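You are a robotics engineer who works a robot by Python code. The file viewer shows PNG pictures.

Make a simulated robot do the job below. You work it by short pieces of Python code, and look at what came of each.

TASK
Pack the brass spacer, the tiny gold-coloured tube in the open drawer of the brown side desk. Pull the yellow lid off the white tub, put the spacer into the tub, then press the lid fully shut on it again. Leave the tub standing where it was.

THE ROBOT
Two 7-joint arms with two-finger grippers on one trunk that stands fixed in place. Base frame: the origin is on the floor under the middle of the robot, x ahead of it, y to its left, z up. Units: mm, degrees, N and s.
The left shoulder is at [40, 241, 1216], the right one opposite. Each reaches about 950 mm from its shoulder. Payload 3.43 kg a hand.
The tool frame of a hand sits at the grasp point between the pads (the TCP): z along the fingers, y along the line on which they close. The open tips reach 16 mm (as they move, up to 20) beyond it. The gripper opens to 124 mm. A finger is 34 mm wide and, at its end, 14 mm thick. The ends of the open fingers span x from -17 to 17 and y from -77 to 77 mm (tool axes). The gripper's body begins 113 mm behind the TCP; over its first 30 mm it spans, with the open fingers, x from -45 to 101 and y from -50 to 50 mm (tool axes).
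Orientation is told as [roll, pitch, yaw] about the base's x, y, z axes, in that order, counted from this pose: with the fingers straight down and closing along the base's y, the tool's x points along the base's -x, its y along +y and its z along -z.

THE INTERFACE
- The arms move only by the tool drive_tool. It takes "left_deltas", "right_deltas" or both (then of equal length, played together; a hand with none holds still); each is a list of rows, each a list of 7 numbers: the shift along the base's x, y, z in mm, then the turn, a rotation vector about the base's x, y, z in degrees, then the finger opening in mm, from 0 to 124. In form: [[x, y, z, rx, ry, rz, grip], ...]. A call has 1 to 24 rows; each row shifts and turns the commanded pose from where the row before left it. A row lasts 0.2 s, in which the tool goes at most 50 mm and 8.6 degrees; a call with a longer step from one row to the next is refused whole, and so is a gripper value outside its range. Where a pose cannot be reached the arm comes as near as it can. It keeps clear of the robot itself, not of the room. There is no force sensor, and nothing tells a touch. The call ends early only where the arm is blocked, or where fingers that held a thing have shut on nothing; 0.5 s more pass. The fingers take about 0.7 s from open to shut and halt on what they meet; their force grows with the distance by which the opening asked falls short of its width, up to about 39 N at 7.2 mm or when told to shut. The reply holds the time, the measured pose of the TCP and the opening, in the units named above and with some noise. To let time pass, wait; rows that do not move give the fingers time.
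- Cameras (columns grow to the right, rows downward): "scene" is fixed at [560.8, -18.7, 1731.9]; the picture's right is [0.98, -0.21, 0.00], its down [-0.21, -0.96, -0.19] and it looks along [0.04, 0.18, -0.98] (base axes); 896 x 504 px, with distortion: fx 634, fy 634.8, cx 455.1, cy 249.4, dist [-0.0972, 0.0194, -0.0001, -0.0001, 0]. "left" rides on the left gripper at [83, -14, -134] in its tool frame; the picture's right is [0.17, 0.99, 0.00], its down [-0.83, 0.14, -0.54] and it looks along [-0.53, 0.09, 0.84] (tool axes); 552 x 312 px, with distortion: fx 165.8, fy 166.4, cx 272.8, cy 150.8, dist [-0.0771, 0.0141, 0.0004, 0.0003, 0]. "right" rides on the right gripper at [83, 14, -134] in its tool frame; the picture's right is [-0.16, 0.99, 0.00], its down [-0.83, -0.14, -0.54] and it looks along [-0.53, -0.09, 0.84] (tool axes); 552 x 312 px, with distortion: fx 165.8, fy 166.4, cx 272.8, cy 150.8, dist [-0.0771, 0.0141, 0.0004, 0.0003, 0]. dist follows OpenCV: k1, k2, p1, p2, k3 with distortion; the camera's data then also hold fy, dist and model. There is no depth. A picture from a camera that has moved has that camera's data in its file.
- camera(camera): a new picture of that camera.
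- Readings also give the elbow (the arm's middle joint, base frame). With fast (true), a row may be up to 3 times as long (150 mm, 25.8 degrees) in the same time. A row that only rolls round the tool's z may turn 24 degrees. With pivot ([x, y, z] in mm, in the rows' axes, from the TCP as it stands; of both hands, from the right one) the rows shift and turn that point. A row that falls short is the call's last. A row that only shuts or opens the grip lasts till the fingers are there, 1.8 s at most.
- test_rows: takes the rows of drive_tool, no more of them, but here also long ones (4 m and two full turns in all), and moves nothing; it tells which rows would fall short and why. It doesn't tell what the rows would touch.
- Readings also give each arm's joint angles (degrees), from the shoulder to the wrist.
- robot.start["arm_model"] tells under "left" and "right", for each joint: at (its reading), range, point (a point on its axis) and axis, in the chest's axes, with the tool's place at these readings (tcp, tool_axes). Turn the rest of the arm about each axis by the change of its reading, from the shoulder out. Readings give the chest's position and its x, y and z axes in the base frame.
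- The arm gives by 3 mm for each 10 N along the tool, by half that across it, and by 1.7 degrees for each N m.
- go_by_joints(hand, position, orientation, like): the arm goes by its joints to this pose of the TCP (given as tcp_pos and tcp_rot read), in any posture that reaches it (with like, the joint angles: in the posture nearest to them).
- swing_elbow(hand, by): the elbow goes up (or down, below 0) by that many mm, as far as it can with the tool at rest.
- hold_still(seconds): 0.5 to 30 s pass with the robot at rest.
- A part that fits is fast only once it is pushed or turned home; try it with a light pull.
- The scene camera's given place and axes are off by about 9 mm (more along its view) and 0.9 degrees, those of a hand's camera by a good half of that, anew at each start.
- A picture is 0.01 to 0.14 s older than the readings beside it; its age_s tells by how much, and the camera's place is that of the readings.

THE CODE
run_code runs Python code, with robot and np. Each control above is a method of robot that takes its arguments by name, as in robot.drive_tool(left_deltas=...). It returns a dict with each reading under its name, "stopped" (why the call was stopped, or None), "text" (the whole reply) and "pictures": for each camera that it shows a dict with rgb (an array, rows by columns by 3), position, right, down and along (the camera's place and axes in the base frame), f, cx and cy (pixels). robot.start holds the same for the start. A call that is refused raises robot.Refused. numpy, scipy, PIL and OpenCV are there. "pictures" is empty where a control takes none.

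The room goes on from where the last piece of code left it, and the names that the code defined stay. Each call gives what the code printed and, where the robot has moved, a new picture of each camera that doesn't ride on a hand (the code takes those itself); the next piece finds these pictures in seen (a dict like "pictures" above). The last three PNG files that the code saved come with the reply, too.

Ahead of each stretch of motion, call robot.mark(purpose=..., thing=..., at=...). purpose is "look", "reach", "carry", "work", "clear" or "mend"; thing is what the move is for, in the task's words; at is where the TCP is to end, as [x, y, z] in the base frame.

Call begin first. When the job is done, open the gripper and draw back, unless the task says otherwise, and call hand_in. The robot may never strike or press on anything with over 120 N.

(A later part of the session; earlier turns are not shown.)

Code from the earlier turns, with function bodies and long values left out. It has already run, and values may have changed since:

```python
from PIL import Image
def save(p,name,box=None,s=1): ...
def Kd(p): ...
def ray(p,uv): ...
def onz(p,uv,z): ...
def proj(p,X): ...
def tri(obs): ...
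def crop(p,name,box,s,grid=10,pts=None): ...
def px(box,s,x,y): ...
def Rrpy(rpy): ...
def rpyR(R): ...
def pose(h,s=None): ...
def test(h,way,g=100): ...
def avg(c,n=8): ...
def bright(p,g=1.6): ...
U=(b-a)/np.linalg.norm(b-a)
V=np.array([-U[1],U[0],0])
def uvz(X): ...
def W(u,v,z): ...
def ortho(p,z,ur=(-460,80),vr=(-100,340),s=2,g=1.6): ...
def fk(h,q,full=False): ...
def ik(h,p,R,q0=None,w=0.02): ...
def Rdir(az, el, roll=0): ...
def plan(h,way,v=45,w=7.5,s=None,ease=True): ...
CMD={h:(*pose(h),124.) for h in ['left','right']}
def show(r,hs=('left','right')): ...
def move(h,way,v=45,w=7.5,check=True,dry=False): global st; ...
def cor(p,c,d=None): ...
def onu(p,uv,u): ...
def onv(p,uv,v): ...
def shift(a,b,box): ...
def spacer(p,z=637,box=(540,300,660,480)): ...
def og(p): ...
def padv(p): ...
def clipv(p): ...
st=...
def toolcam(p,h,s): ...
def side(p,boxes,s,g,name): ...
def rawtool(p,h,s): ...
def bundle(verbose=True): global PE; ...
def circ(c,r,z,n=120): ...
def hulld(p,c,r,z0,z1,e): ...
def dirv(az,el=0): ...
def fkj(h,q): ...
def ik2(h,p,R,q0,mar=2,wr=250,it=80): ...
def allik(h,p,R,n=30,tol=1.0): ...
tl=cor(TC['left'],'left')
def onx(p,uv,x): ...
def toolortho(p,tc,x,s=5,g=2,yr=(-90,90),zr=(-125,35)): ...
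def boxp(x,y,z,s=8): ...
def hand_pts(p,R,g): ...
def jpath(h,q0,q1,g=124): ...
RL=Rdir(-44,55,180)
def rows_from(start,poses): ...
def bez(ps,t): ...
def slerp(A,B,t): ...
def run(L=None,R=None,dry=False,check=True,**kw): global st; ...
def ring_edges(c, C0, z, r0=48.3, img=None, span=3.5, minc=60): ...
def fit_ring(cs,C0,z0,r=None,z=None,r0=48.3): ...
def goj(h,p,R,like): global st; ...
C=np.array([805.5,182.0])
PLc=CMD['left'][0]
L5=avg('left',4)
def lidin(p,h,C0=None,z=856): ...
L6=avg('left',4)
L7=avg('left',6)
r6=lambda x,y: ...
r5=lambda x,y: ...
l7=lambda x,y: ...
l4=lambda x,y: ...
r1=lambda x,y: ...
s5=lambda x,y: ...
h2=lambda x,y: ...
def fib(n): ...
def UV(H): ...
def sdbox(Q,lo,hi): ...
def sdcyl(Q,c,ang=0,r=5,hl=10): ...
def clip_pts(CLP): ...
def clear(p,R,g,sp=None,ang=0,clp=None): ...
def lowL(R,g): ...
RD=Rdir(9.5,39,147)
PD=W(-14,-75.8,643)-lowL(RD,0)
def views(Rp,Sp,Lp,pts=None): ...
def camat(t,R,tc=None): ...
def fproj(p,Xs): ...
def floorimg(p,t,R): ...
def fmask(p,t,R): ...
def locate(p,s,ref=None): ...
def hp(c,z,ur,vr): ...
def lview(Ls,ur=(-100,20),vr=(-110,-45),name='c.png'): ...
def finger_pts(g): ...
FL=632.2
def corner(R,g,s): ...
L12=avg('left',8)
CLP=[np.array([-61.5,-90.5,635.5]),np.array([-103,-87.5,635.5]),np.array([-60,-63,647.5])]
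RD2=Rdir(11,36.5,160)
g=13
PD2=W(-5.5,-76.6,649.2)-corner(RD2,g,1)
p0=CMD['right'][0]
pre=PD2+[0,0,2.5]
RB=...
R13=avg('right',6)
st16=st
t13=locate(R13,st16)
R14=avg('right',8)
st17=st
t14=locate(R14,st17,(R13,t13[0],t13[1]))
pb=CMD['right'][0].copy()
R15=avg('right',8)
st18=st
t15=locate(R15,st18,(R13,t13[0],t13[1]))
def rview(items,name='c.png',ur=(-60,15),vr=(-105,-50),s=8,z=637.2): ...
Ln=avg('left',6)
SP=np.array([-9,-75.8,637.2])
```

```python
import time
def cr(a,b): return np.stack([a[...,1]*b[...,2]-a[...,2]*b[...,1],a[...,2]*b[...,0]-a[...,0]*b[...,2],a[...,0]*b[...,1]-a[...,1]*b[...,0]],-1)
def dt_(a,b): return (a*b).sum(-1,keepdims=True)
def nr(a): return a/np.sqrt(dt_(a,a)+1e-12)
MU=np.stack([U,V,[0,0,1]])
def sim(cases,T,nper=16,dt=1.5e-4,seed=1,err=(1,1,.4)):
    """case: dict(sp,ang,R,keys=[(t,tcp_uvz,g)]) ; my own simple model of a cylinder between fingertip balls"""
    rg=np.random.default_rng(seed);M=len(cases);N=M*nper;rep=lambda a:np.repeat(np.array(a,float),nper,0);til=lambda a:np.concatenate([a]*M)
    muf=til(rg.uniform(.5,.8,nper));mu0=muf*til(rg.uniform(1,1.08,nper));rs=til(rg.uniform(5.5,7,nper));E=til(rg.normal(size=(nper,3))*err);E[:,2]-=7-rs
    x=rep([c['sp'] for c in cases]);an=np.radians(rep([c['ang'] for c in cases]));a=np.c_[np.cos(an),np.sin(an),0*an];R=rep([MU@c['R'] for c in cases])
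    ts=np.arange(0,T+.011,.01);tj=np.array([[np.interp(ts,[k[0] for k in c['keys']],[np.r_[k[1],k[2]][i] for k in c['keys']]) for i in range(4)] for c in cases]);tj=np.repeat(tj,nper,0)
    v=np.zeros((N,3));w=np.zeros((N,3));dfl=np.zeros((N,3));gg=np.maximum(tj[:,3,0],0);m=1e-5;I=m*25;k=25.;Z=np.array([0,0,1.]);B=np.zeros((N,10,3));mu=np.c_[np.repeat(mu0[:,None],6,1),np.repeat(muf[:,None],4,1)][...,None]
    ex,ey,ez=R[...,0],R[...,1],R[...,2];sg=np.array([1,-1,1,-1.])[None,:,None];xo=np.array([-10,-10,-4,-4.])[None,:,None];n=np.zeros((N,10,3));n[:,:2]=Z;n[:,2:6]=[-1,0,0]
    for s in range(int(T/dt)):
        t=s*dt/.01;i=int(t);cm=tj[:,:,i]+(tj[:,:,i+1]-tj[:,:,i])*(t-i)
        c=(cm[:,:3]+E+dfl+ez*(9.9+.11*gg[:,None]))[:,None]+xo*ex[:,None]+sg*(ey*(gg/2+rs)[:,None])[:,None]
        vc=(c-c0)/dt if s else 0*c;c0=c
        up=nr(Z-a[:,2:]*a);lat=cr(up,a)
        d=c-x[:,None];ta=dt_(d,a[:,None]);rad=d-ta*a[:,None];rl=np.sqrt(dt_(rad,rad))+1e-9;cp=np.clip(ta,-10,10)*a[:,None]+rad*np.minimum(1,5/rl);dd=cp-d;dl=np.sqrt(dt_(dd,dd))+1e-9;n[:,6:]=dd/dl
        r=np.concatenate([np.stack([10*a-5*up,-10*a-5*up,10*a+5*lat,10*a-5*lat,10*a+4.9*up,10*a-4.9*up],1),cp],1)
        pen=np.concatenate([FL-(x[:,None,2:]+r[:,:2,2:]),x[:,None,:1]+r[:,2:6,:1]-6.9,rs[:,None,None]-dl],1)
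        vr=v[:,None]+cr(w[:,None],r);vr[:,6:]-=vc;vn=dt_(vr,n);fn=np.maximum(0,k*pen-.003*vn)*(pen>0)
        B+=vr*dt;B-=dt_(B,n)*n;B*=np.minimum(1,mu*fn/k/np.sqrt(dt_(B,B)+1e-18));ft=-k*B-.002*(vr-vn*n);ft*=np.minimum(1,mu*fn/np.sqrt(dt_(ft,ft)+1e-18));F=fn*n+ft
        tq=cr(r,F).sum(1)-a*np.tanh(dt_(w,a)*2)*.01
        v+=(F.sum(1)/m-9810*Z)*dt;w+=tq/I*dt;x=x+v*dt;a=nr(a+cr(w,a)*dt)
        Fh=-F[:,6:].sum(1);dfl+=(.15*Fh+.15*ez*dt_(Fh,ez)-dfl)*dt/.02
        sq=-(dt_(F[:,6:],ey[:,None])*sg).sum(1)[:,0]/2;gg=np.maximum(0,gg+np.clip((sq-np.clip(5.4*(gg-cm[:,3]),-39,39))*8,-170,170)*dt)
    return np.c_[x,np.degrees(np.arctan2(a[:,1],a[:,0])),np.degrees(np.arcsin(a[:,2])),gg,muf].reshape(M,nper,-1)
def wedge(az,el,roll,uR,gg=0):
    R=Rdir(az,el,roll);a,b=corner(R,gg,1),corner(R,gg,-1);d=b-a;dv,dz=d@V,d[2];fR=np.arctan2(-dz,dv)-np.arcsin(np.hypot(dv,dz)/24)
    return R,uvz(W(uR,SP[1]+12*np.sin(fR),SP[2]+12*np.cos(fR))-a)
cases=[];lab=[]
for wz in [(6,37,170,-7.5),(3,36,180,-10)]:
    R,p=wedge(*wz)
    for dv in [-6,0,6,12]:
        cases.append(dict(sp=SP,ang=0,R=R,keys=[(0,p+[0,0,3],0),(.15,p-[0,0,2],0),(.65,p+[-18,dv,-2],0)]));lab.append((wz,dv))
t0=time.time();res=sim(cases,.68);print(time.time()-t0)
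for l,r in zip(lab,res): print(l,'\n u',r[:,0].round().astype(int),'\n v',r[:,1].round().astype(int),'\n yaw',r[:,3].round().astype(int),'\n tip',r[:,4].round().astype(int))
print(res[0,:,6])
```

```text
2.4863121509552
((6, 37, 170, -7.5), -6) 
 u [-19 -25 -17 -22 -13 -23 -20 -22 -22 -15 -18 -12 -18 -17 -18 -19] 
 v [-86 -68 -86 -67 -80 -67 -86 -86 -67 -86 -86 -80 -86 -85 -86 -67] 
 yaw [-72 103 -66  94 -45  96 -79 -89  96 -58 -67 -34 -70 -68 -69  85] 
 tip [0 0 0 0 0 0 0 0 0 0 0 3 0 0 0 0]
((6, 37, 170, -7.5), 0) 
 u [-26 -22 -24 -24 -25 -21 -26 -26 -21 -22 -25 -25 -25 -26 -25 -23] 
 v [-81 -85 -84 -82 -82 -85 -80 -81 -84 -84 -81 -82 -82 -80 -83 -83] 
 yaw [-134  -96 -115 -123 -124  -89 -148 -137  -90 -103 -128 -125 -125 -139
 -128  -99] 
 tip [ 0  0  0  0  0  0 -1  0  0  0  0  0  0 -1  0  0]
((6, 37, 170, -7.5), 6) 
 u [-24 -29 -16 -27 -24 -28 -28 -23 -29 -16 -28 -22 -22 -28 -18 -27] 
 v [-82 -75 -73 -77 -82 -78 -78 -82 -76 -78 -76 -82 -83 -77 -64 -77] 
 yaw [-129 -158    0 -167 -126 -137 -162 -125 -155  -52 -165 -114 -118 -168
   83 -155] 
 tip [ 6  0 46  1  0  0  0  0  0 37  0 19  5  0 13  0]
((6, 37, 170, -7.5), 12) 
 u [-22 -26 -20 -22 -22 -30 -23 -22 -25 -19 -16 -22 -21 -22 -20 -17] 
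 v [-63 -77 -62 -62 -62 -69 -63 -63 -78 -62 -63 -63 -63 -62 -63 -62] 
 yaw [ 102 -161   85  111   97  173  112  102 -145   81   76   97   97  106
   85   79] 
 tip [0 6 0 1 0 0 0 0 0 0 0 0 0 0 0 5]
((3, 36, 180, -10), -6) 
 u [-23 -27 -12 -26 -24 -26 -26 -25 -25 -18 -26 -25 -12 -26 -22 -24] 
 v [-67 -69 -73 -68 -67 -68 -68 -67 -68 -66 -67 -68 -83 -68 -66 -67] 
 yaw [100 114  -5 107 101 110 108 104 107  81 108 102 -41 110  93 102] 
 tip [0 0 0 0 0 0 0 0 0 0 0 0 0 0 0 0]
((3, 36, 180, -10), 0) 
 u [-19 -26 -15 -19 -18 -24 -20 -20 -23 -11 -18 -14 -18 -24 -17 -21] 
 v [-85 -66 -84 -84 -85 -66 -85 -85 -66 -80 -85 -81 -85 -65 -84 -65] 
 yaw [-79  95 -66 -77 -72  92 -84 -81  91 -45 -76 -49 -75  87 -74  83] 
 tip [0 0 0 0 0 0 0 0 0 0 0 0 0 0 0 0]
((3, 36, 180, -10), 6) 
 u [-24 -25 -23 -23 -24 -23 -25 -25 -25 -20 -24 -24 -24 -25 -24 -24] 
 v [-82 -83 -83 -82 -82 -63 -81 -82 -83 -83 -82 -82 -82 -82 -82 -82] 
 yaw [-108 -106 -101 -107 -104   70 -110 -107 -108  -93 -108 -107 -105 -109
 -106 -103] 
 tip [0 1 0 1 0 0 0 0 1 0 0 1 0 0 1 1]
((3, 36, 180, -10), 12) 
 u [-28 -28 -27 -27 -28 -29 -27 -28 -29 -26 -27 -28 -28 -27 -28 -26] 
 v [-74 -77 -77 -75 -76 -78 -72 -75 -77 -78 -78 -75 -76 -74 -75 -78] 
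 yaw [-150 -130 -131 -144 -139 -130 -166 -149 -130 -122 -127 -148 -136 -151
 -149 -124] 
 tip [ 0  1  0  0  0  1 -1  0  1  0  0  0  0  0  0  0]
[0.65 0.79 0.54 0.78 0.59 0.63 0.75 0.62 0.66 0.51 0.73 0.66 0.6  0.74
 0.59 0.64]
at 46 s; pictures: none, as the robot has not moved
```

```python
def sim(cases,T,nper=16,dt=1.5e-4,seed=1,err=(1,1,.4),mf=(.5,.8),ratio=(1,1.08),roll=.1,tors=0.,log=False):
    rg=np.random.default_rng(seed);M=len(cases);N=M*nper;rep=lambda a:np.repeat(np.array(a,float),nper,0);til=lambda a:np.concatenate([a]*M)
    muf=til(np.linspace(*mf,nper));mu0=muf*til(rg.uniform(*ratio,nper));rs=til(rg.uniform(5.5,7,nper));E=til(rg.normal(size=(nper,3))*err);E[:,2]-=7-rs
    x=rep([c['sp'] for c in cases]);an=np.radians(rep([c['ang'] for c in cases]));a=np.c_[np.cos(an),np.sin(an),0*an];R=rep([MU@c['R'] for c in cases])
    ts=np.arange(0,T+.011,.01);tj=np.array([[np.interp(ts,[k[0] for k in c['keys']],[np.r_[k[1],k[2]][i] for k in c['keys']]) for i in range(4)] for c in cases]);tj=np.repeat(tj,nper,0)
    v=np.zeros((N,3));w=np.zeros((N,3));dfl=np.zeros((N,3));gg=np.maximum(tj[:,3,0],0);m=1e-5;I=m*25;k=25.;Z=np.array([0,0,1.]);B=np.zeros((N,10,3));mu=np.c_[np.repeat(mu0[:,None],6,1),np.repeat(muf[:,None],4,1)][...,None]
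    ex,ey,ez=R[...,0],R[...,1],R[...,2];sg=np.array([1,-1,1,-1.])[None,:,None];xo=np.array([-10,-10,-4,-4.])[None,:,None];n=np.zeros((N,10,3));n[:,:2]=Z;n[:,2:6]=[-1,0,0]
    for s in range(int(T/dt)):
        t=s*dt/.01;i=int(t);cm=tj[:,:,i]+(tj[:,:,i+1]-tj[:,:,i])*(t-i)
        c=(cm[:,:3]+E+dfl+ez*(9.9+.11*gg[:,None]))[:,None]+xo*ex[:,None]+sg*(ey*(gg/2+rs)[:,None])[:,None]
        vc=(c-c0)/dt if s else 0*c;c0=c
        up=nr(Z-a[:,2:]*a);lat=cr(up,a)
        d=c-x[:,None];ta=dt_(d,a[:,None]);rad=d-ta*a[:,None];rl=np.sqrt(dt_(rad,rad))+1e-9;cp=np.clip(ta,-10,10)*a[:,None]+rad*np.minimum(1,5/rl);dd=cp-d;dl=np.sqrt(dt_(dd,dd))+1e-9;n[:,6:]=dd/dl
        r=np.concatenate([np.stack([10*a-5*up,-10*a-5*up,10*a+5*lat,10*a-5*lat,10*a+4.9*up,10*a-4.9*up],1),cp],1)
        pen=np.concatenate([FL-(x[:,None,2:]+r[:,:2,2:]),x[:,None,:1]+r[:,2:6,:1]-6.9,rs[:,None,None]-dl],1)
        vr=v[:,None]+cr(w[:,None],r);vr[:,6:]-=vc;vn=dt_(vr,n);fn=np.maximum(0,k*pen-.003*vn)*(pen>0)
        B+=vr*dt;B-=dt_(B,n)*n;B*=np.minimum(1,mu*fn/k/np.sqrt(dt_(B,B)+1e-18));ft=-k*B-.002*(vr-vn*n);ft*=np.minimum(1,mu*fn/np.sqrt(dt_(ft,ft)+1e-18));F=fn*n+ft
        tq=cr(r,F).sum(1);v+=(F.sum(1)/m-9810*Z)*dt;w+=tq/I*dt
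        wl=np.sqrt(dt_(w,w))+1e-9;w*=np.maximum(0,1-roll*fn.sum(1)/I*dt/wl)
        w[:,2:]=np.sign(w[:,2:])*np.maximum(0,np.abs(w[:,2:])-tors*(fn*np.abs(n[...,2:])).sum(1)/I*dt)
        x=x+v*dt;a=nr(a+cr(w,a)*dt)
        Fh=-F[:,6:].sum(1);dfl+=(.15*Fh+.15*ez*dt_(Fh,ez)-dfl)*dt/.02
        sq=-(dt_(F[:,6:],ey[:,None])*sg).sum(1)[:,0]/2;gg=np.maximum(0,gg+np.clip((sq-np.clip(5.4*(gg-cm[:,3]),-39,39))*8,-170,170)*dt)
    return np.c_[x,np.degrees(np.arctan2(a[:,1],a[:,0])),np.degrees(np.arcsin(a[:,2])),gg,muf,dfl].reshape(M,nper,-1)
def pr(lab,res,z=False):
    for l,r in zip(lab,res): print(l,' '.join('(%d,%d,%d%s)'%(round(a[0]),round(a[1]),round(a[3]),',z%d'%round(a[2]-637.2) if z or a[2]>638.5 else '') for a in r))
p1=uvz(PD)+[2.3,-.7,-1.8];p2=uvz(PD2)+[2.1,-.7,.3]
cases=[dict(sp=[-8.1,-75.8,637.2],ang=0,R=RD,keys=[(0,p1+[0,0,2],0),(.15,p1-[0,0,1.7],0),(.25,p1+[-4,-.8,-1.7],0),(.7,p1+[-17,-.8,-1.7],0)]),
dict(sp=[-8.1,-76.4,637.2],ang=0,R=RD2,keys=[(0,p2+[0,0,2],13),(.15,p2-[0,0,1.6],13),(.65,p2+[-6.5,0,-1.6],13)])]
for kw in [dict(ratio=(1,1)),dict(ratio=(1.3,1.3)),dict(ratio=(1,1),tors=.7),dict(ratio=(1,1),roll=.5)]:
    res=sim(cases,.75,nper=10,mf=(.3,1.0),err=(.7,.7,.2),**kw);print(kw);pr([1,2],res);print(res[1,:,7:].round(1).tolist())
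```

```text
{'ratio': (1, 1)}
1 (-10,-75,-10) (-11,-71,0) (-9,-76,-9) (-10,-72,22,z2) (-11,-72,21) (-10,-75,2) (-10,-74,6) (-11,-74,7) (-11,-74,10) (-11,-74,10)
2 (-8,-76,0) (-11,-75,0) (-8,-76,0) (-8,-77,0) (-8,-77,0) (-8,-77,0) (-8,-77,0) (-8,-77,0) (-8,-77,0) (-9,-77,0)
[[0.0, -0.2, 0.9], [0.0, -0.4, 1.1], [0.2, -0.3, 1.2], [0.4, -0.1, 1.3], [0.5, -0.0, 1.1], [0.7, -0.2, 1.4], [0.9, -0.1, 1.5], [0.9, -0.1, 1.3], [1.0, -0.1, 1.3], [1.1, -0.0, 1.4]]
{'ratio': (1.3, 1.3)}
1 (-11,-75,-10) (-9,-74,-15) (-10,-76,-9) (-10,-72,22,z2) (-11,-72,21) (-10,-75,2,z1) (-11,-74,6) (-10,-74,7) (-10,-74,10) (-10,-74,10)
2 (-8,-76,0) (-8,-76,0) (-8,-76,0) (-8,-77,0) (-8,-77,0) (-8,-77,0) (-8,-77,0) (-8,-77,0) (-8,-77,0) (-9,-77,0)
[[0.0, -0.2, 0.9], [0.1, -0.4, 1.1], [0.2, -0.3, 1.2], [0.4, -0.1, 1.3], [0.5, -0.0, 1.1], [0.7, -0.2, 1.4], [0.9, -0.1, 1.5], [0.9, -0.1, 1.3], [1.0, -0.1, 1.3], [1.1, -0.0, 1.4]]
{'ratio': (1, 1), 'tors': 0.7}
1 (-10,-72,6) (-11,-71,0) (-9,-73,8) (-10,-75,5) (-10,-75,4) (-10,-73,10,z2) (-10,-74,9) (-11,-74,8) (-11,-74,8) (-11,-74,8)
2 (-8,-76,0) (-11,-75,0) (-8,-76,0) (-8,-77,0) (-8,-77,0) (-8,-77,0) (-8,-77,0) (-8,-77,0) (-8,-77,0) (-9,-77,0)
[[0.0, -0.2, 0.9], [0.0, -0.4, 1.1], [0.2, -0.3, 1.2], [0.4, -0.1, 1.3], [0.5, -0.0, 1.1], [0.7, -0.2, 1.4], [0.9, -0.1, 1.5], [0.9, -0.1, 1.3], [1.0, -0.1, 1.3], [1.1, -0.0, 1.4]]
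{'ratio': (1, 1), 'roll': 0.5}
1 (-12,-75,-5) (-11,-73,0) (-10,-76,-4) (-9,-76,1) (-9,-76,-1) (-10,-76,-1) (-10,-76,-1) (-10,-76,-1) (-10,-76,-2) (-10,-76,-2)
2 (-10,-76,0) (-11,-75,0) (-8,-76,0) (-8,-76,0) (-8,-76,0) (-8,-77,0) (-8,-77,0) (-8,-77,0) (-8,-77,0) (-8,-76,0)
[[0.0, -0.2, 0.9], [0.0, -0.4, 1.1], [0.2, -0.3, 1.2], [0.4, -0.1, 1.3], [0.5, 0.0, 1.1], [0.7, -0.3, 1.4], [0.9, -0.1, 1.5], [0.9, -0.1, 1.3], [1.0, -0.1, 1.3], [1.0, 0.0, 1.1]]
at 46 s; pictures: none, as the robot has not moved
```

```python
pnow=p2+[-5.1,0,0]
cases=[];lab=[]
for dv in [-8,-4,4,8]:
    cases.append(dict(sp=[-9,-76.2,637.2],ang=-2,R=RD2,keys=[(0,pnow+[0,0,2],13),(.15,pnow-[0,0,1.6],13),(.6,pnow+[-12,dv,-1.6],13),(.7,pnow+[-12,dv,6],13)]));lab.append(('single',dv))
for wz in [(6,37,170,-7.5),(3,36,180,-10),(3,38,188,-12)]:
    R,p=wedge(*wz)
    for du,dv in [(-10,-5),(-10,0),(-10,6),(-7,10)]:
        cases.append(dict(sp=SP,ang=0,R=R,keys=[(0,p+[0,0,3],0),(.15,p-[0,0,2],0),(.6,p+[du,dv,-2],0),(.7,p+[du,dv,6],0)]));lab.append((wz[2],du,dv))
for kw in [dict(),dict(tors=.7,roll=.4)]:
    res=sim(cases,.8,nper=10,mf=(.5,1.1),ratio=(1,1.15),**kw);print(kw);pr(lab,res)
```

```text
{}
('single', -8) (-9,-78,-2) (-9,-77,-2) (-12,-83,-25) (-11,-81,-20) (-12,-82,-27) (-11,-81,-27) (-11,-82,-31) (-12,-82,-35) (-12,-82,-35) (-12,-83,-36)
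('single', -4) (-11,-78,-18) (-9,-78,-12) (-11,-78,-15) (-11,-79,-10) (-12,-79,-14) (-11,-78,-14) (-11,-79,-16) (-11,-79,-19) (-11,-79,-20) (-12,-80,-20)
('single', 4) (-11,-73,3) (-11,-72,1) (-11,-73,7) (-11,-74,8) (-11,-73,12) (-11,-73,9) (-12,-73,12) (-12,-72,13) (-12,-72,14) (-12,-72,15)
('single', 8) (-11,-71,12) (-11,-70,8) (-11,-70,16) (-11,-71,21) (-12,-69,27) (-12,-70,19) (-12,-70,24) (-13,-69,28) (-13,-69,29) (-13,-69,31)
(170, -10, -5) (-14,-70,49) (-12,-75,25) (-12,-72,54) (-10,-77,-5) (-10,-78,-9) (-12,-74,38) (-11,-74,14) (-11,-76,3) (-11,-77,-3) (-11,-79,-16)
(170, -10, 0) (-10,-74,2) (-10,-73,46) (-12,-72,18) (-10,-75,1) (-11,-75,1) (-12,-71,19) (-11,-74,2) (-12,-74,1) (-11,-75,1) (-12,-75,1)
(170, -10, 6) (-10,-72,4) (-15,-66,47) (-10,-71,8) (-10,-73,7) (-11,-72,12) (-11,-71,10) (-11,-71,13) (-12,-71,17) (-12,-71,18) (-12,-71,20)
(170, -7, 10) (-9,-71,0) (-12,-66,23) (-9,-71,3) (-9,-72,1) (-10,-70,12) (-9,-71,3) (-10,-70,10) (-11,-69,17) (-11,-69,19) (-11,-69,24)
(180, -10, -5) (-11,-72,35) (-12,-77,9) (-12,-75,26) (-10,-77,-13) (-10,-78,-17) (-12,-74,26) (-13,-73,38) (-11,-76,-6) (-11,-77,-14) (-11,-79,-24)
(180, -10, 0) (-15,-67,41) (-12,-73,27) (-15,-68,44) (-11,-74,1) (-11,-74,0) (-15,-69,41) (-11,-74,-1) (-11,-74,-4) (-11,-75,-4) (-11,-75,-4)
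(180, -10, 6) (-16,-66,42) (-15,-66,42) (-16,-66,43) (-11,-71,13) (-12,-70,17) (-12,-69,16) (-12,-70,19) (-12,-70,18) (-12,-70,19) (-13,-70,19)
(180, -7, 10) (-10,-68,7) (-15,-64,40) (-11,-68,14) (-10,-70,11) (-11,-69,21) (-11,-68,16) (-12,-68,22) (-12,-68,24) (-12,-68,24) (-12,-68,25)
(188, -10, -5) (-11,-76,14) (-12,-78,-3) (-11,-76,16) (-10,-77,-18) (-10,-78,-24) (-11,-76,12) (-12,-75,17) (-11,-78,-3) (-11,-80,-25) (-10,-80,-37)
(188, -10, 0) (-13,-68,23) (-12,-73,16) (-14,-68,32) (-11,-74,-3) (-11,-74,-4) (-14,-69,30) (-11,-74,-11) (-11,-75,-16) (-11,-75,-14) (-11,-76,-15)
(188, -10, 6) (-15,-66,30) (-15,-66,36) (-14,-67,30) (-12,-70,16) (-12,-70,18) (-14,-67,30) (-12,-70,11) (-12,-71,6) (-12,-71,7) (-12,-71,8)
(188, -7, 10) (-14,-65,30) (-14,-65,34) (-14,-66,32) (-12,-68,21) (-12,-68,25) (-13,-67,29) (-13,-68,24) (-13,-68,23) (-13,-68,24) (-13,-68,25)
{'tors': 0.7, 'roll': 0.4}
('single', -8) (-9,-77,-2) (-9,-77,-2) (-10,-79,-3) (-11,-80,-5) (-11,-81,-8) (-11,-79,-4) (-11,-80,-6) (-11,-80,-8) (-11,-80,-9) (-12,-81,-11)
('single', -4) (-10,-77,-2) (-9,-76,-2) (-11,-77,-2) (-11,-78,-3) (-11,-78,-5) (-11,-77,-2) (-11,-78,-3) (-11,-78,-3) (-11,-78,-4) (-12,-78,-5)
('single', 4) (-11,-75,0) (-11,-73,2) (-11,-74,2) (-11,-75,-1) (-11,-75,0) (-11,-74,3) (-11,-74,4) (-11,-73,5) (-11,-73,5) (-11,-73,5)
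('single', 8) (-11,-73,0) (-11,-71,3) (-11,-72,3) (-11,-73,1) (-11,-73,2) (-11,-72,4) (-12,-72,6) (-11,-71,9) (-11,-71,9) (-11,-71,10)
(170, -10, -5) (-9,-77,-1) (-11,-78,-5) (-10,-77,-1) (-10,-77,0) (-11,-77,0) (-10,-77,-2) (-11,-77,0) (-11,-77,-1) (-11,-77,0) (-11,-78,-1)
(170, -10, 0) (-10,-75,0) (-10,-74,2) (-11,-75,1) (-10,-76,1) (-11,-76,1) (-11,-75,2) (-11,-75,3) (-11,-75,3) (-11,-75,3) (-11,-75,3)
(170, -10, 6) (-10,-73,1) (-10,-72,3) (-10,-73,2) (-10,-74,1) (-10,-73,2) (-10,-73,3) (-11,-73,3) (-11,-72,5) (-11,-72,5) (-11,-72,6)
(170, -7, 10) (-9,-71,1) (-9,-71,2) (-9,-71,1) (-9,-72,1) (-10,-72,1) (-9,-71,1) (-10,-71,1) (-10,-71,2) (-10,-71,3) (-11,-71,4)
(180, -10, -5) (-11,-78,-3) (-11,-79,-8) (-11,-76,0) (-11,-76,2) (-11,-77,1) (-11,-77,-1) (-11,-77,1) (-11,-77,0) (-11,-77,0) (-11,-77,0)
(180, -10, 0) (-11,-73,0) (-11,-74,6) (-11,-73,5) (-11,-74,4) (-11,-74,5) (-11,-73,6) (-11,-74,7) (-11,-74,8) (-11,-74,8) (-12,-74,8)
(180, -10, 6) (-18,-70,0) (-11,-69,13) (-18,-70,0) (-11,-72,6) (-11,-72,9) (-11,-71,10) (-12,-71,13) (-12,-70,15) (-12,-71,14) (-12,-71,14)
(180, -7, 10) (-14,-69,0) (-10,-69,5) (-12,-70,1) (-10,-71,2) (-10,-71,5) (-10,-70,4) (-11,-70,6) (-11,-70,9) (-11,-70,8) (-11,-70,9)
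(188, -10, -5) (-10,-79,-6) (-11,-79,-9) (-11,-79,-7) (-11,-75,3) (-11,-76,2) (-11,-78,-4) (-11,-77,-1) (-11,-78,-4) (-11,-79,-4) (-11,-78,-3)
(188, -10, 0) (-10,-73,2) (-11,-75,4) (-12,-72,11) (-12,-73,9) (-12,-73,10) (-12,-72,11) (-12,-73,12) (-12,-73,12) (-12,-73,12) (-12,-74,11)
(188, -10, 6) (-15,-69,0) (-13,-67,27) (-12,-69,19) (-11,-70,14) (-12,-70,18) (-12,-69,20) (-12,-69,22) (-13,-69,24) (-13,-70,22) (-12,-70,21)
(188, -7, 10) (-16,-67,0) (-12,-67,15) (-15,-68,1) (-11,-70,8) (-12,-69,13) (-12,-69,13) (-12,-69,15) (-12,-68,17) (-12,-69,16) (-12,-69,16)
at 46 s; pictures: none, as the robot has not moved
```

```python
cases=[];lab=[]
for path in [[(-24,0,0)],[(-24,-5,0)],[(-10,-6,0),(-24,-6,0)],[(-10,-8,0),(-18,-9,0),(-26,-5,0)],[(-8,-9,0),(-16,-12,0),(-25,-9,0),(-29,-2,0)],[(-10,-4,0),(-20,-4,-1),(-27,0,-2)],[(-10,5,0),(-22,5,0)],[(-10,7,0),(-17,8,0)]]:
    pts=np.array([(0,0,0)]+path,float);sl=np.r_[0,np.cumsum(np.linalg.norm(np.diff(pts,axis=0),axis=1))];sl/=sl[-1]
    keys=[(0,pnow+[0,0,2],13)]+[(.15+.85*s,pnow+q-[0,0,1.6],13) for s,q in zip(sl,pts)]+[(1.15,pnow+pts[-1]+[0,0,10],13)]
    cases.append(dict(sp=[-9,-76.2,637.2],ang=-2,R=RD2,keys=keys));lab.append(path)
for kw in [dict(),dict(tors=.7,roll=.4)]:
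    res=sim(cases,1.45,nper=10,mf=(.5,1.1),ratio=(1,1.15),**kw);print(kw);pr([str(l)+'\n   ' for l in lab],res)
```

```text
{}
[(-24, 0, 0)]
    (-11,-76,-7) (-11,-76,-17) (-11,-77,-7) (-12,-77,-2) (-12,-77,-1) (-24,-76,-26,z5) (-24,-76,-131,z5) (-24,-76,100,z5) (-24,-76,-93,z5) (-24,-76,119,z5)
[(-24, -5, 0)]
    (-11,-78,-13) (-10,-78,-19) (-12,-80,-19) (-13,-82,-23) (-13,-83,-26) (-13,-82,-29) (-14,-83,-35) (-14,-84,-37) (-15,-84,-41) (-15,-85,-44)
[(-10, -6, 0), (-24, -6, 0)]
    (-9,-78,-2) (-9,-77,-2) (-11,-82,-27) (-13,-83,-26) (-14,-84,-34) (-13,-83,-35) (-15,-85,-43) (-15,-85,-47) (-16,-86,-51) (-17,-86,-53)
[(-10, -8, 0), (-18, -9, 0), (-26, -5, 0)]
    (-9,-78,-2) (-9,-77,-2) (-11,-82,-26) (-13,-84,-37) (-15,-86,-43) (-13,-85,-39) (-15,-86,-49) (-16,-87,-54) (-17,-87,-58) (-17,-88,-62)
[(-8, -9, 0), (-16, -12, 0), (-25, -9, 0), (-29, -2, 0)]
    (-9,-79,-2) (-9,-78,-2) (-10,-82,-12) (-13,-86,-36) (-15,-88,-48) (-12,-85,-34) (-15,-88,-50) (-16,-88,-57) (-17,-88,-61) (-18,-89,-65)
[(-10, -4, 0), (-20, -4, -1), (-27, 0, -2)]
    (-12,-79,-21) (-9,-76,-2) (-12,-81,-25) (-24,-76,-60,z5) (-14,-83,-31) (-13,-82,-33) (-24,-76,-156,z5) (-15,-85,-47) (-25,-76,165,z5) (-24,-77,173,z5)
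[(-10, 5, 0), (-22, 5, 0)]
    (-11,-73,6) (-11,-72,1) (-12,-72,13) (-11,-72,17) (-12,-71,22) (-13,-69,25) (-14,-69,31) (-14,-68,37) (-14,-67,39) (-14,-67,39)
[(-10, 7, 0), (-17, 8, 0)]
    (-11,-71,12) (-12,-70,9) (-12,-69,22) (-11,-70,22) (-12,-70,26) (-13,-69,25) (-13,-68,32) (-14,-68,37) (-14,-68,38) (-14,-67,42)
{'tors': 0.7, 'roll': 0.4}
[(-24, 0, 0)]
    (-11,-76,-1) (-11,-73,6) (-11,-76,1) (-11,-77,-4) (-11,-77,-5) (-19,-75,5,z6) (-24,-76,-2,z5) (-24,-76,-155,z5) (-24,-76,-173,z5) (-24,-76,-145,z5)
[(-24, -5, 0)]
    (-11,-76,-2) (-11,-76,-1) (-11,-77,-3) (-12,-80,-10) (-12,-80,-13) (-12,-78,-6) (-12,-80,-12) (-12,-80,-12) (-20,-78,-16,z6) (-24,-77,-8,z5)
[(-10, -6, 0), (-24, -6, 0)]
    (-9,-77,-2) (-9,-77,-2) (-11,-78,-1) (-12,-78,0) (-12,-80,-5) (-12,-77,4) (-24,-78,-9,z5) (-19,-79,-3,z6) (-24,-78,-131,z5) (-24,-78,-161,z5)
[(-10, -8, 0), (-18, -9, 0), (-26, -5, 0)]
    (-9,-77,-2) (-9,-77,-2) (-10,-79,-3) (-11,-80,-4) (-12,-81,-9) (-12,-80,-3) (-12,-81,-7) (-12,-81,-10) (-12,-82,-12) (-13,-83,-17)
[(-8, -9, 0), (-16, -12, 0), (-25, -9, 0), (-29, -2, 0)]
    (-9,-78,-2) (-9,-77,-2) (-9,-79,-2) (-11,-82,-6) (-11,-82,-10) (-10,-80,-4) (-12,-82,-8) (-12,-82,-10) (-12,-83,-13) (-12,-84,-17)
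[(-10, -4, 0), (-20, -4, -1), (-27, 0, -2)]
    (-9,-77,-2) (-9,-76,-2) (-11,-76,3) (-12,-73,20) (-12,-79,-6) (-24,-77,131,z5) (-24,-77,152,z5) (-24,-77,30,z5) (-24,-77,144,z5) (-24,-77,-32,z5)
[(-10, 5, 0), (-22, 5, 0)]
    (-11,-75,-2) (-11,-72,5) (-11,-74,-1) (-12,-76,-6) (-11,-75,-2) (-12,-74,1) (-24,-74,-8,z5) (-24,-74,-160,z5) (-24,-74,-82,z5) (-24,-74,-136,z5)
[(-10, 7, 0), (-17, 8, 0)]
    (-11,-74,-1) (-11,-71,5) (-11,-73,2) (-11,-74,-1) (-11,-73,1) (-11,-72,5) (-11,-72,5) (-12,-71,11) (-12,-71,10) (-12,-71,11)
at 46 s; pictures: none, as the robot has not moved
```

```python
CLP=[np.array([-62,-88.5,635.5]),np.array([-103,-87.5,635.5]),np.array([-62,-61.5,647.5])]
cR0=CMD['right'][0]+corner(RD2,g,1);OFF=2.1*U-.7*V
def dragpose(d,dv=0,dz=0):
    s=min(1,d/20);R=Rdir(11,36.5+7*s,160+17*s);return (cR0-d*U+dv*V+[0,0,dz]-corner(R,g,1),R,g)
for d in (0,8,16,20,25):
    p,R,_=dragpose(d,0,1.6);c=clear(p+OFF,R,g);print(d,{k:c[k] for k in ['floorLR','front','side','clip','wrist']})
run(R=[dragpose(d,-.1*d) for d in (2,5,8)])
R16=avg('right',8);st19=st;t16=locate(R16,st19,(R13,t13[0],t13[1]));print('corner',uvz(t15[0]+corner(t15[1],g,1)),uvz(t16[0]+corner(t16[1],g,1)))
views(R16,avg('scene',8),avg('left',12));rview([(R15,t15),(R16,t16)])
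```

```text
0 {'floorLR': [2.9, 10.3], 'front': 6.6, 'side': 6.5, 'clip': 8.1, 'wrist': 696.3}
8 {'floorLR': [5.5, 10.3], 'front': 17.4, 'side': 12.1, 'clip': 6.0, 'wrist': 692.5}
16 {'floorLR': [8.1, 10.4], 'front': 18.1, 'side': 17.8, 'clip': 4.8, 'wrist': 689.7}
20 {'floorLR': [9.3, 10.3], 'front': 18.3, 'side': 20.7, 'clip': 5.6, 'wrist': 688.6}
25 {'floorLR': [9.3, 10.3], 'front': 18.3, 'side': 25.7, 'clip': 1.4, 'wrist': 685.7}
stopped: None t 47.2
right [780.4, -88.6, 659.8] uvz [-33.17 -67.55 659.8 ] [15.4, 48.9, -148.9] grip 13.1 q [50.3, 3.7, -74.1, 29.1, 16.8, -20.5, -131.6] elbow [328.1, -235.3, 989.9] err [ 1.58  1.03 -0.25]
corner [ -8.35 -77.02 647.82] [-17.47 -78.14 647.4 ]
at 47 s; pictures: scene, a.png, b.png, c.png
```

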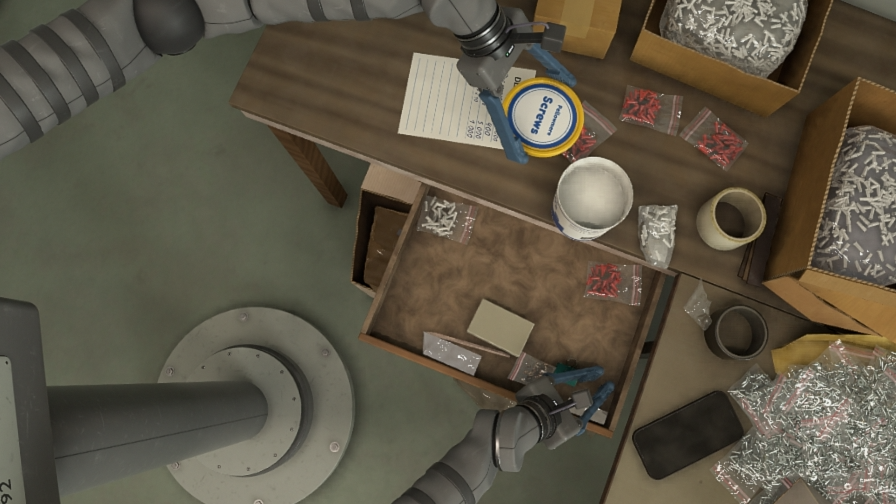

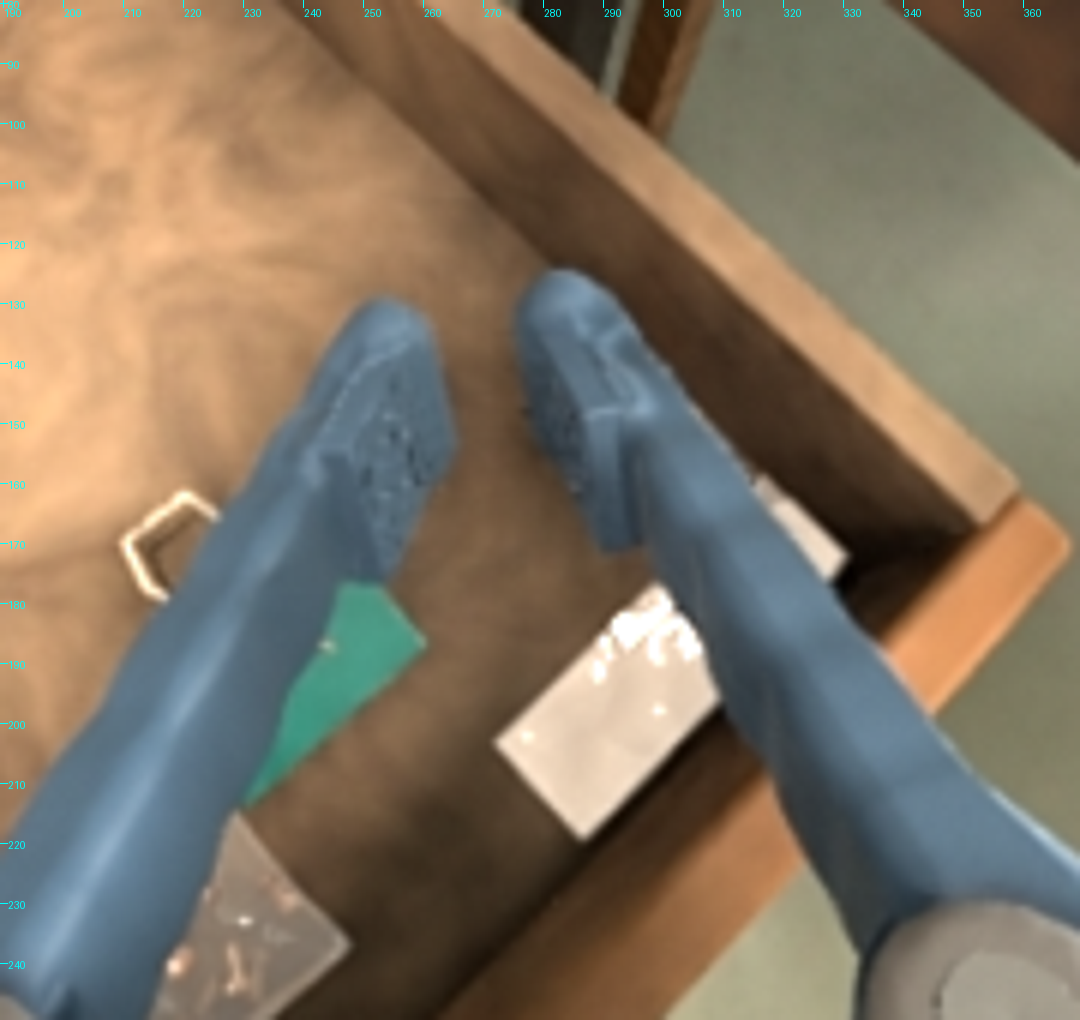

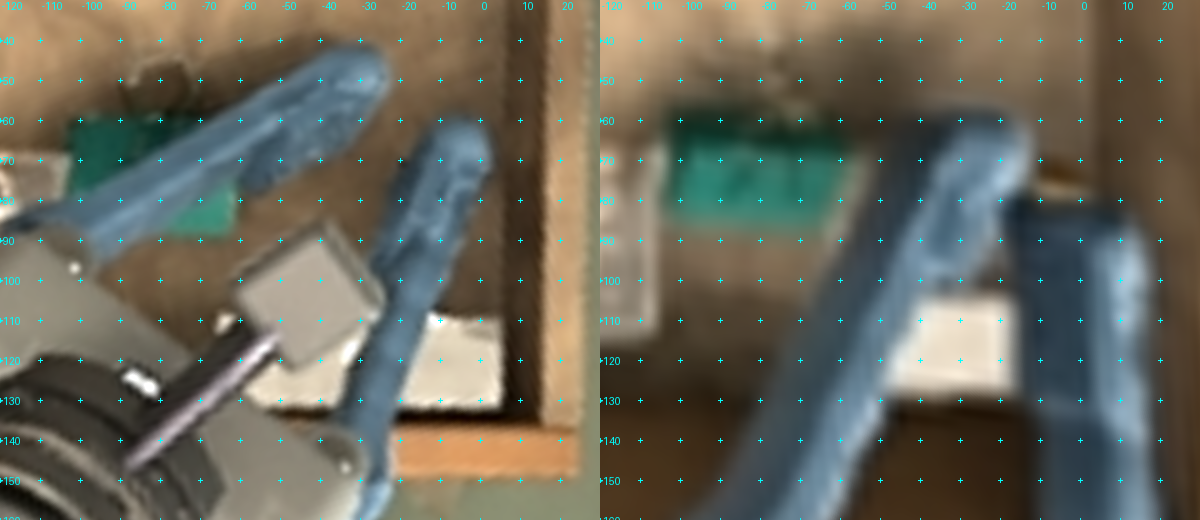

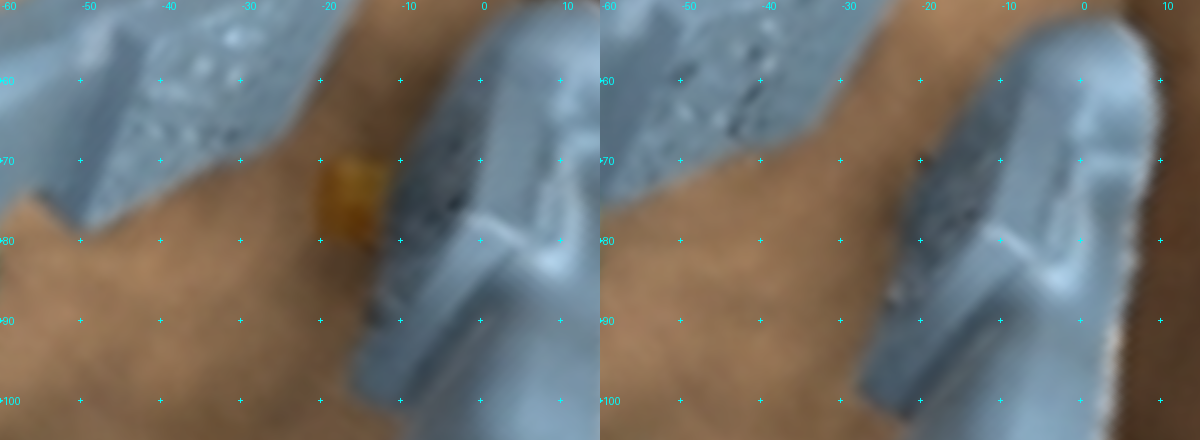

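```python
L13=avg('left',40);lview([L12,L13],ur=(-60,30),vr=(-100,-50))
im=Image.open('c.png');im.resize((im.width*2,im.height*2),Image.BICUBIC).save('c.png')
Sx=avg('scene',30);ortho(cor(Sx,'scene'),638.2,ur=(-45,20),vr=(-100,-50),s=14,g=3).save('a.png')
```

```text
at 47 s; pictures: c.png, a.png
```

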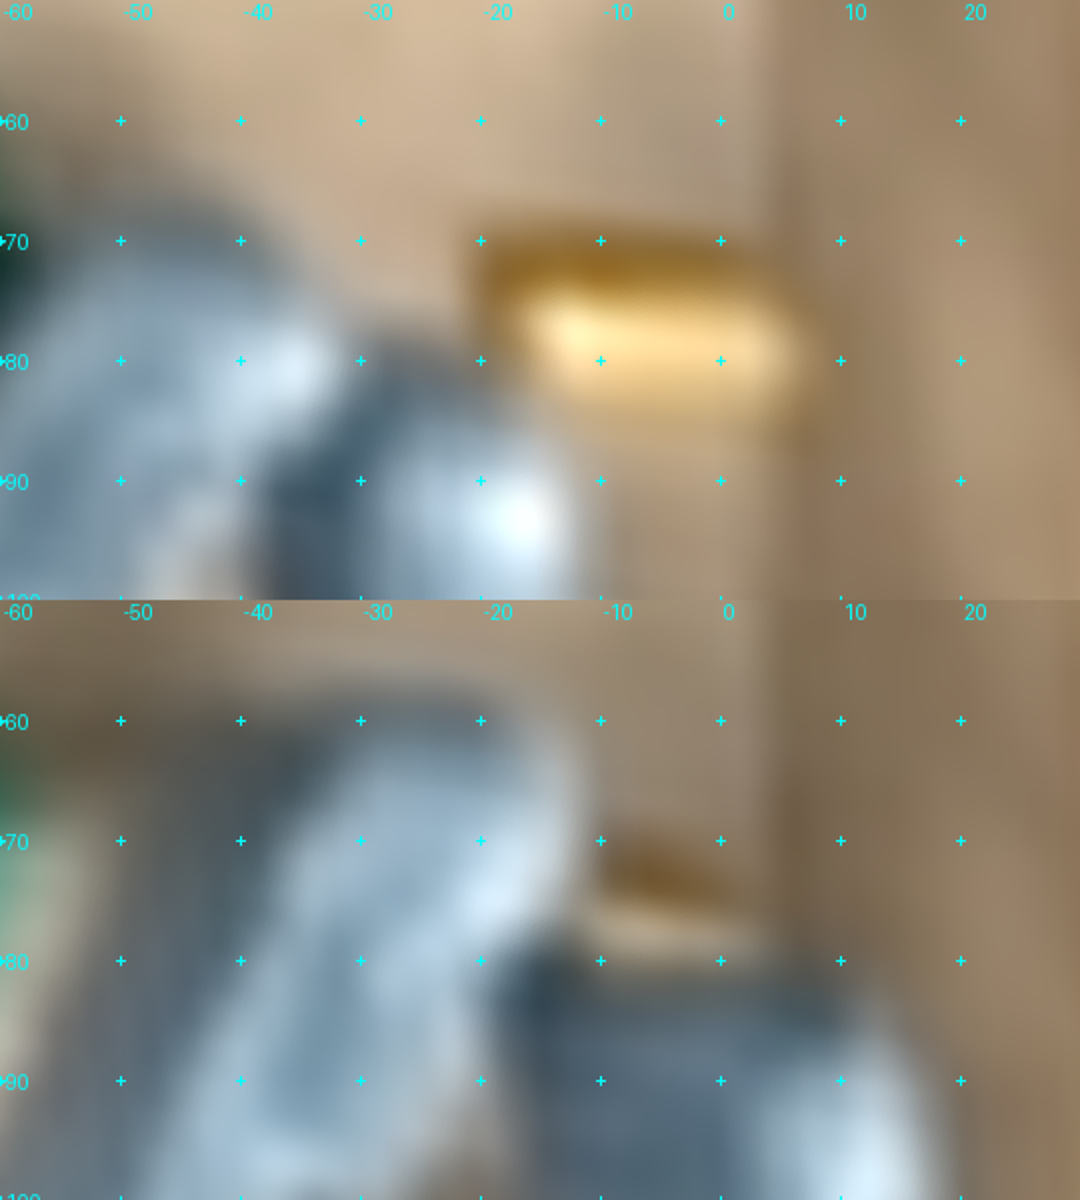

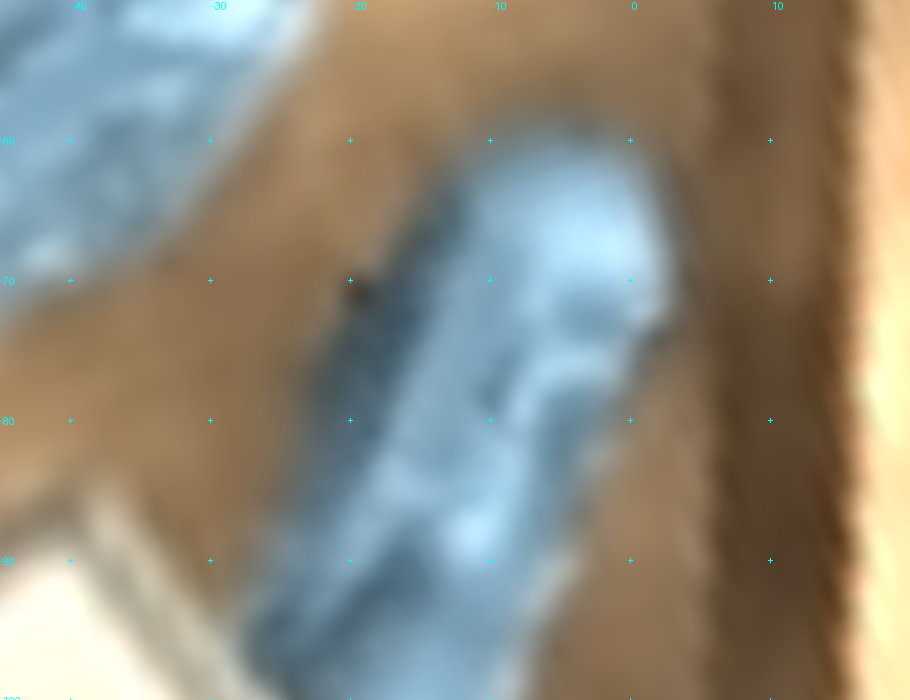

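```python
Rm=Rdir(11,40,168);cm_=MU@corner(Rm,13,1);pn=np.array([-8.35,-77,649.2])-cm_
cases=[];lab=[]
for path in [[],[(-14,2,-1),(-20,2,-3),(-26,2,-6)],[(-14,2,-2),(-20,2,-4),(-24,2,-7)],[(-14,-4,-1),(-20,-7,-3),(-26,-7,-5)],[(-13,-6,-1),(-18,-10,-3),(-24,-11,-5)],[(-12,4,-1),(-18,9,-2),(-24,11,-4)]]:
    pts=np.array([(0,0,0),(-9.5,-1.3,0)]+path,float);sl=np.r_[0,np.cumsum(np.linalg.norm(np.diff(pts,axis=0),axis=1))];sl/=sl[-1]
    keys=[(0,pn+[0,0,2],13)]+[(.15+.85*s,pn+q-[0,0,1.6],13) for s,q in zip(sl,pts)]+([(1.15,pn+pts[-1]+[0,0,14],13)] if path else [])
    cases.append(dict(sp=[-9.2,-76,637.2],ang=-4,R=Rm,keys=keys));lab.append(path)
for kw in [dict(),dict(tors=.7,roll=.4),dict(tors=2,roll=1.5)]:
    res=sim(cases,1.45,nper=10,mf=(.45,.9),ratio=(1,1.4),err=(1,.6,.3),**kw);print(kw);pr([str(l)+'\n   ' for l in lab],res);print('tip',res[0,:,4].round(),res[0,:,7:].round(1).tolist())
```

```text
{}
[]
    (-10,-77,-6) (-10,-76,-6) (-11,-77,-8,z2) (-11,-77,-7,z2) (-12,-78,-8,z3) (-11,-77,-9,z2) (-12,-78,-10,z3) (-12,-78,-12,z3) (-13,-78,-12,z3) (-13,-78,-13,z3)
[(-14, 2, -1), (-20, 2, -3), (-26, 2, -6)]
    (-10,-74,-4) (-11,-73,-9) (-22,-74,163,z5) (-23,-74,-141,z5) (-24,-75,-64,z5) (-24,-74,59,z5) (-24,-75,104,z5) (-24,-75,-60,z5) (-24,-75,-15,z5) (-24,-75,-40,z5)
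[(-14, 2, -2), (-20, 2, -4), (-24, 2, -7)]
    (-19,-73,152,z5) (-10,-75,-25) (-17,-74,28,z5) (-19,-75,-37,z5) (-20,-75,82,z5) (-22,-72,13,z5) (-23,-74,-3,z5) (-23,-74,-2,z5) (-23,-74,-2,z5) (-24,-75,-4,z5)
[(-14, -4, -1), (-20, -7, -3), (-26, -7, -5)]
    (-12,-80,-27) (-11,-79,-25) (-13,-82,-32) (-15,-84,-45) (-15,-85,-46) (-14,-84,-48) (-16,-85,-52) (-16,-85,-53) (-17,-86,-56) (-17,-86,-58)
[(-13, -6, -1), (-18, -10, -3), (-24, -11, -5)]
    (-12,-82,-27) (-10,-80,-23) (-13,-83,-34) (-14,-86,-51) (-16,-87,-52) (-14,-86,-49) (-16,-87,-54) (-16,-87,-56) (-17,-88,-62) (-18,-88,-65)
[(-12, 4, -1), (-18, 9, -2), (-24, 11, -4)]
    (-12,-66,27) (-14,-64,34) (-13,-66,31) (-14,-67,34) (-13,-68,30) (-15,-65,41) (-15,-66,37) (-15,-65,41) (-15,-66,41) (-15,-66,39)
tip [ 8.  6. 15. 13. 20. 15. 21. 23. 24. 27.] [[-0.0, -0.4, 1.1], [-0.0, -0.5, 1.4], [-0.1, -0.6, 1.8], [0.1, -0.5, 2.2], [-0.1, -0.5, 2.1], [0.1, -0.8, 2.4], [-0.1, -0.8, 2.8], [-0.1, -0.9, 2.8], [-0.1, -0.9, 2.8], [-0.1, -0.9, 2.8]]
{'tors': 0.7, 'roll': 0.4}
[]
    (-10,-76,-4) (-10,-76,-4) (-11,-76,-4,z2) (-10,-77,-4,z1) (-11,-77,-5,z2) (-11,-77,-4,z2) (-12,-77,-5,z2) (-12,-77,-5,z3) (-12,-77,-6,z3) (-13,-77,-6,z3)
[(-14, 2, -1), (-20, 2, -3), (-26, 2, -6)]
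    (-10,-72,8) (-19,-72,17,z6) (-23,-74,131,z5) (-24,-75,164,z5) (-24,-75,-23,z5) (-24,-75,-2,z5) (-24,-75,176,z5) (-24,-75,-161,z5) (-24,-75,-123,z5) (-24,-75,-108,z5)
[(-14, 2, -2), (-20, 2, -4), (-24, 2, -7)]
    (-20,-73,-39,z5) (-11,-70,15) (-19,-74,171,z5) (-20,-75,-70,z5) (-22,-75,81,z5) (-11,-73,9) (-23,-75,-9,z5) (-24,-75,-3,z5) (-24,-75,-16,z5) (-24,-75,-9,z5)
[(-14, -4, -1), (-20, -7, -3), (-26, -7, -5)]
    (-11,-78,-7) (-11,-77,-5) (-12,-79,-13) (-13,-81,-18) (-13,-83,-28) (-12,-80,-16) (-13,-82,-24) (-13,-82,-25) (-13,-83,-29) (-14,-84,-34)
[(-13, -6, -1), (-18, -10, -3), (-24, -11, -5)]
    (-11,-78,-7) (-10,-77,-5) (-11,-80,-12) (-13,-82,-19) (-13,-84,-27) (-12,-82,-18) (-13,-83,-24) (-13,-83,-26) (-14,-84,-29) (-14,-85,-34)
[(-12, 4, -1), (-18, 9, -2), (-24, 11, -4)]
    (-12,-67,20) (-14,-65,31) (-13,-67,25) (-12,-69,20) (-12,-69,21) (-14,-66,33) (-14,-67,31) (-15,-66,37) (-15,-66,36) (-14,-66,36)
tip [ 6.  4. 13. 11. 18. 13. 19. 22. 22. 25.] [[-0.0, -0.3, 1.0], [0.1, -0.5, 1.3], [-0.0, -0.5, 1.6], [0.2, -0.4, 2.0], [-0.0, -0.4, 1.9], [0.2, -0.6, 2.2], [0.1, -0.7, 2.5], [-0.0, -0.7, 2.5], [0.1, -0.7, 2.6], [0.0, -0.7, 2.6]]
{'tors': 2, 'roll': 1.5}
[]
    (-9,-76,-4) (-9,-76,-4) (-10,-76,-4) (-10,-76,-4) (-10,-76,-4) (-10,-76,-4) (-10,-76,-4) (-11,-76,-4,z2) (-11,-76,-4,z2) (-11,-77,-5,z2)
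[(-14, 2, -1), (-20, 2, -3), (-26, 2, -6)]
    (-10,-74,1) (-19,-73,9,z6) (-18,-73,5,z6) (-20,-74,2,z6) (-18,-74,2,z6) (-24,-74,-6,z5) (-24,-74,-83,z5) (-24,-74,-177,z5) (-24,-75,-86,z5) (-24,-75,87,z5)
[(-14, 2, -2), (-20, 2, -4), (-24, 2, -7)]
    (-17,-74,2,z6) (-18,-73,7,z6) (-19,-73,7,z6) (-18,-74,4,z6) (-24,-75,-17,z5) (-22,-74,-3,z5) (-23,-74,-7,z5) (-24,-75,-2,z5) (-24,-75,-6,z5) (-24,-75,-12,z5)
[(-14, -4, -1), (-20, -7, -3), (-26, -7, -5)]
    (-9,-76,-4) (-9,-76,-4) (-10,-77,-6) (-11,-78,-9) (-12,-79,-12) (-11,-78,-9) (-11,-79,-13) (-11,-79,-13) (-12,-80,-15) (-12,-80,-17)
[(-13, -6, -1), (-18, -10, -3), (-24, -11, -5)]
    (-9,-76,-4) (-9,-76,-4) (-10,-76,-4) (-10,-78,-6) (-11,-79,-9) (-10,-77,-5) (-11,-78,-9) (-11,-79,-10) (-11,-79,-11) (-11,-80,-14)
[(-12, 4, -1), (-18, 9, -2), (-24, 11, -4)]
    (-10,-72,3) (-11,-69,14) (-11,-71,8) (-11,-72,5) (-11,-72,5) (-12,-68,17) (-11,-70,15) (-12,-68,22) (-12,-68,21) (-13,-69,22)
tip [ 0.  1.  4.  2.  9.  4.  9. 13. 13. 16.] [[0.1, -0.3, 0.8], [0.1, -0.5, 1.1], [0.2, -0.3, 1.1], [0.4, -0.3, 1.5], [0.3, -0.2, 1.4], [0.4, -0.4, 1.5], [0.4, -0.4, 1.8], [0.3, -0.4, 1.8], [0.4, -0.4, 1.8], [0.3, -0.4, 1.8]]
at 47 s; pictures: none, as the robot has not moved
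```

```python
def mk(path,lift=True):
    pts=np.array([(0,0,0),(-9.5,-1.3,0)]+path,float);sl=np.r_[0,np.cumsum(np.linalg.norm(np.diff(pts,axis=0),axis=1))];sl/=sl[-1]
    keys=[(0,pn+[0,0,2],13)]+[(.1+.9*s,pn+q-[0,0,1.6],13) for s,q in zip(sl,pts)]+([(1.1,pn+pts[-1]-[0,0,1.6],13),(1.3,pn+pts[-1]+[-6,0,8],13)] if lift else [])
    return dict(sp=[-9.2,-76,637.2],ang=-4,R=Rm,keys=keys)
lab=[]
for dv in (1,2.2):
  for z1,z2,z3 in [(0,-1.5,-4),(-.5,-2.3,-5),(-1,-3,-5.5),(-1,-3.6,-6.5),(-2,-4,-6.5)]:
    lab.append([(-13,dv,z1),(-19,dv,z2),(-24,dv,z3),(-28,dv,z3-1)])
allr=[sim([mk(l) for l in lab],1.55,nper=20,mf=(.42,.65),ratio=(1,1.6),err=(1,.8,.3),seed=i,**kw) for i,kw in enumerate([dict(),dict(tors=.7,roll=.4)])]
r=np.concatenate(allr,1)
for l,a in zip(lab,r):
    up=a[:,2]>641;print(l,'up',up.mean(),'u_up',a[up,0].mean().round(1) if up.any() else None,'rest u',a[~up,0].mean().round(1),'v range',a[~up,1].min().round(),a[~up,1].max().round(),''.join('X' if x else '.' for x in up))
```

```text
[(-13, 1, 0), (-19, 1, -1.5), (-24, 1, -4), (-28, 1, -5)] up 0.75 u_up -22.9 rest u -10.8 v range -76.0 -71.0 ...XXX.XXXXXXXXXXXXX...X.XXX.XX.XXXXXXXX
[(-13, 1, -0.5), (-19, 1, -2.3), (-24, 1, -5), (-28, 1, -6)] up 0.9 u_up -22.2 rest u -10.0 v range -75.0 -71.0 .XXXXXXXXXXXXXXXXXXX.X.X.XXXXXXXXXXXXXXX
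[(-13, 1, -1), (-19, 1, -3), (-24, 1, -5.5), (-28, 1, -6.5)] up 0.925 u_up -21.2 rest u -10.2 v range -75.0 -69.0 .XXXXXXXXXXXXXXXXXXX.XXXX.XXXXXXXXXXXXXX
[(-13, 1, -1), (-19, 1, -3.6), (-24, 1, -6.5), (-28, 1, -7.5)] up 0.875 u_up -19.1 rest u -11.1 v range -81.0 -27.0 .XXXXXXXXXXXX..XX.X.XXXXXXXXXXXXXXXXXXXX
[(-13, 1, -2), (-19, 1, -4), (-24, 1, -6.5), (-28, 1, -7.5)] up 0.85 u_up -19.2 rest u -9.8 v range -92.0 -28.0 XX..XXXXXXXXX..XX.X.XXXXXXXXXXXXXXXXXXXX
[(-13, 2.2, 0), (-19, 2.2, -1.5), (-24, 2.2, -4), (-28, 2.2, -5)] up 0.7 u_up -23.0 rest u -10.9 v range -74.0 -71.0 ...XXX..XXX.XXXXXXXX...X.XXX.XX.XXXXXXXX
[(-13, 2.2, -0.5), (-19, 2.2, -2.3), (-24, 2.2, -5), (-28, 2.2, -6)] up 0.875 u_up -22.8 rest u -9.3 v range -74.0 -70.0 .X.XXXXXXXXXXXXXXXXX.X.X.XXXXXXXXXXXXXXX
[(-13, 2.2, -1), (-19, 2.2, -3), (-24, 2.2, -5.5), (-28, 2.2, -6.5)] up 0.95 u_up -21.6 rest u -10.3 v range -74.0 -68.0 .XXXXXXXXXXXXXXXXXXX.XXXXXXXXXXXXXXXXXXX
[(-13, 2.2, -1), (-19, 2.2, -3.6), (-24, 2.2, -6.5), (-28, 2.2, -7.5)] up 0.95 u_up -19.0 rest u -10.0 v range -74.0 -71.0 .XXXXXXXXXXXXXXXXXXXXXXXXXXXXXXX.XXXXXXX
[(-13, 2.2, -2), (-19, 2.2, -4), (-24, 2.2, -6.5), (-28, 2.2, -7.5)] up 0.875 u_up -19.3 rest u -7.0 v range -89.0 -35.0 .XX.XXXXXXXXX.XXXXXXXXXXXXXXX.XX.XXXXXXX
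at 47 s; pictures: none, as the robot has not moved
```

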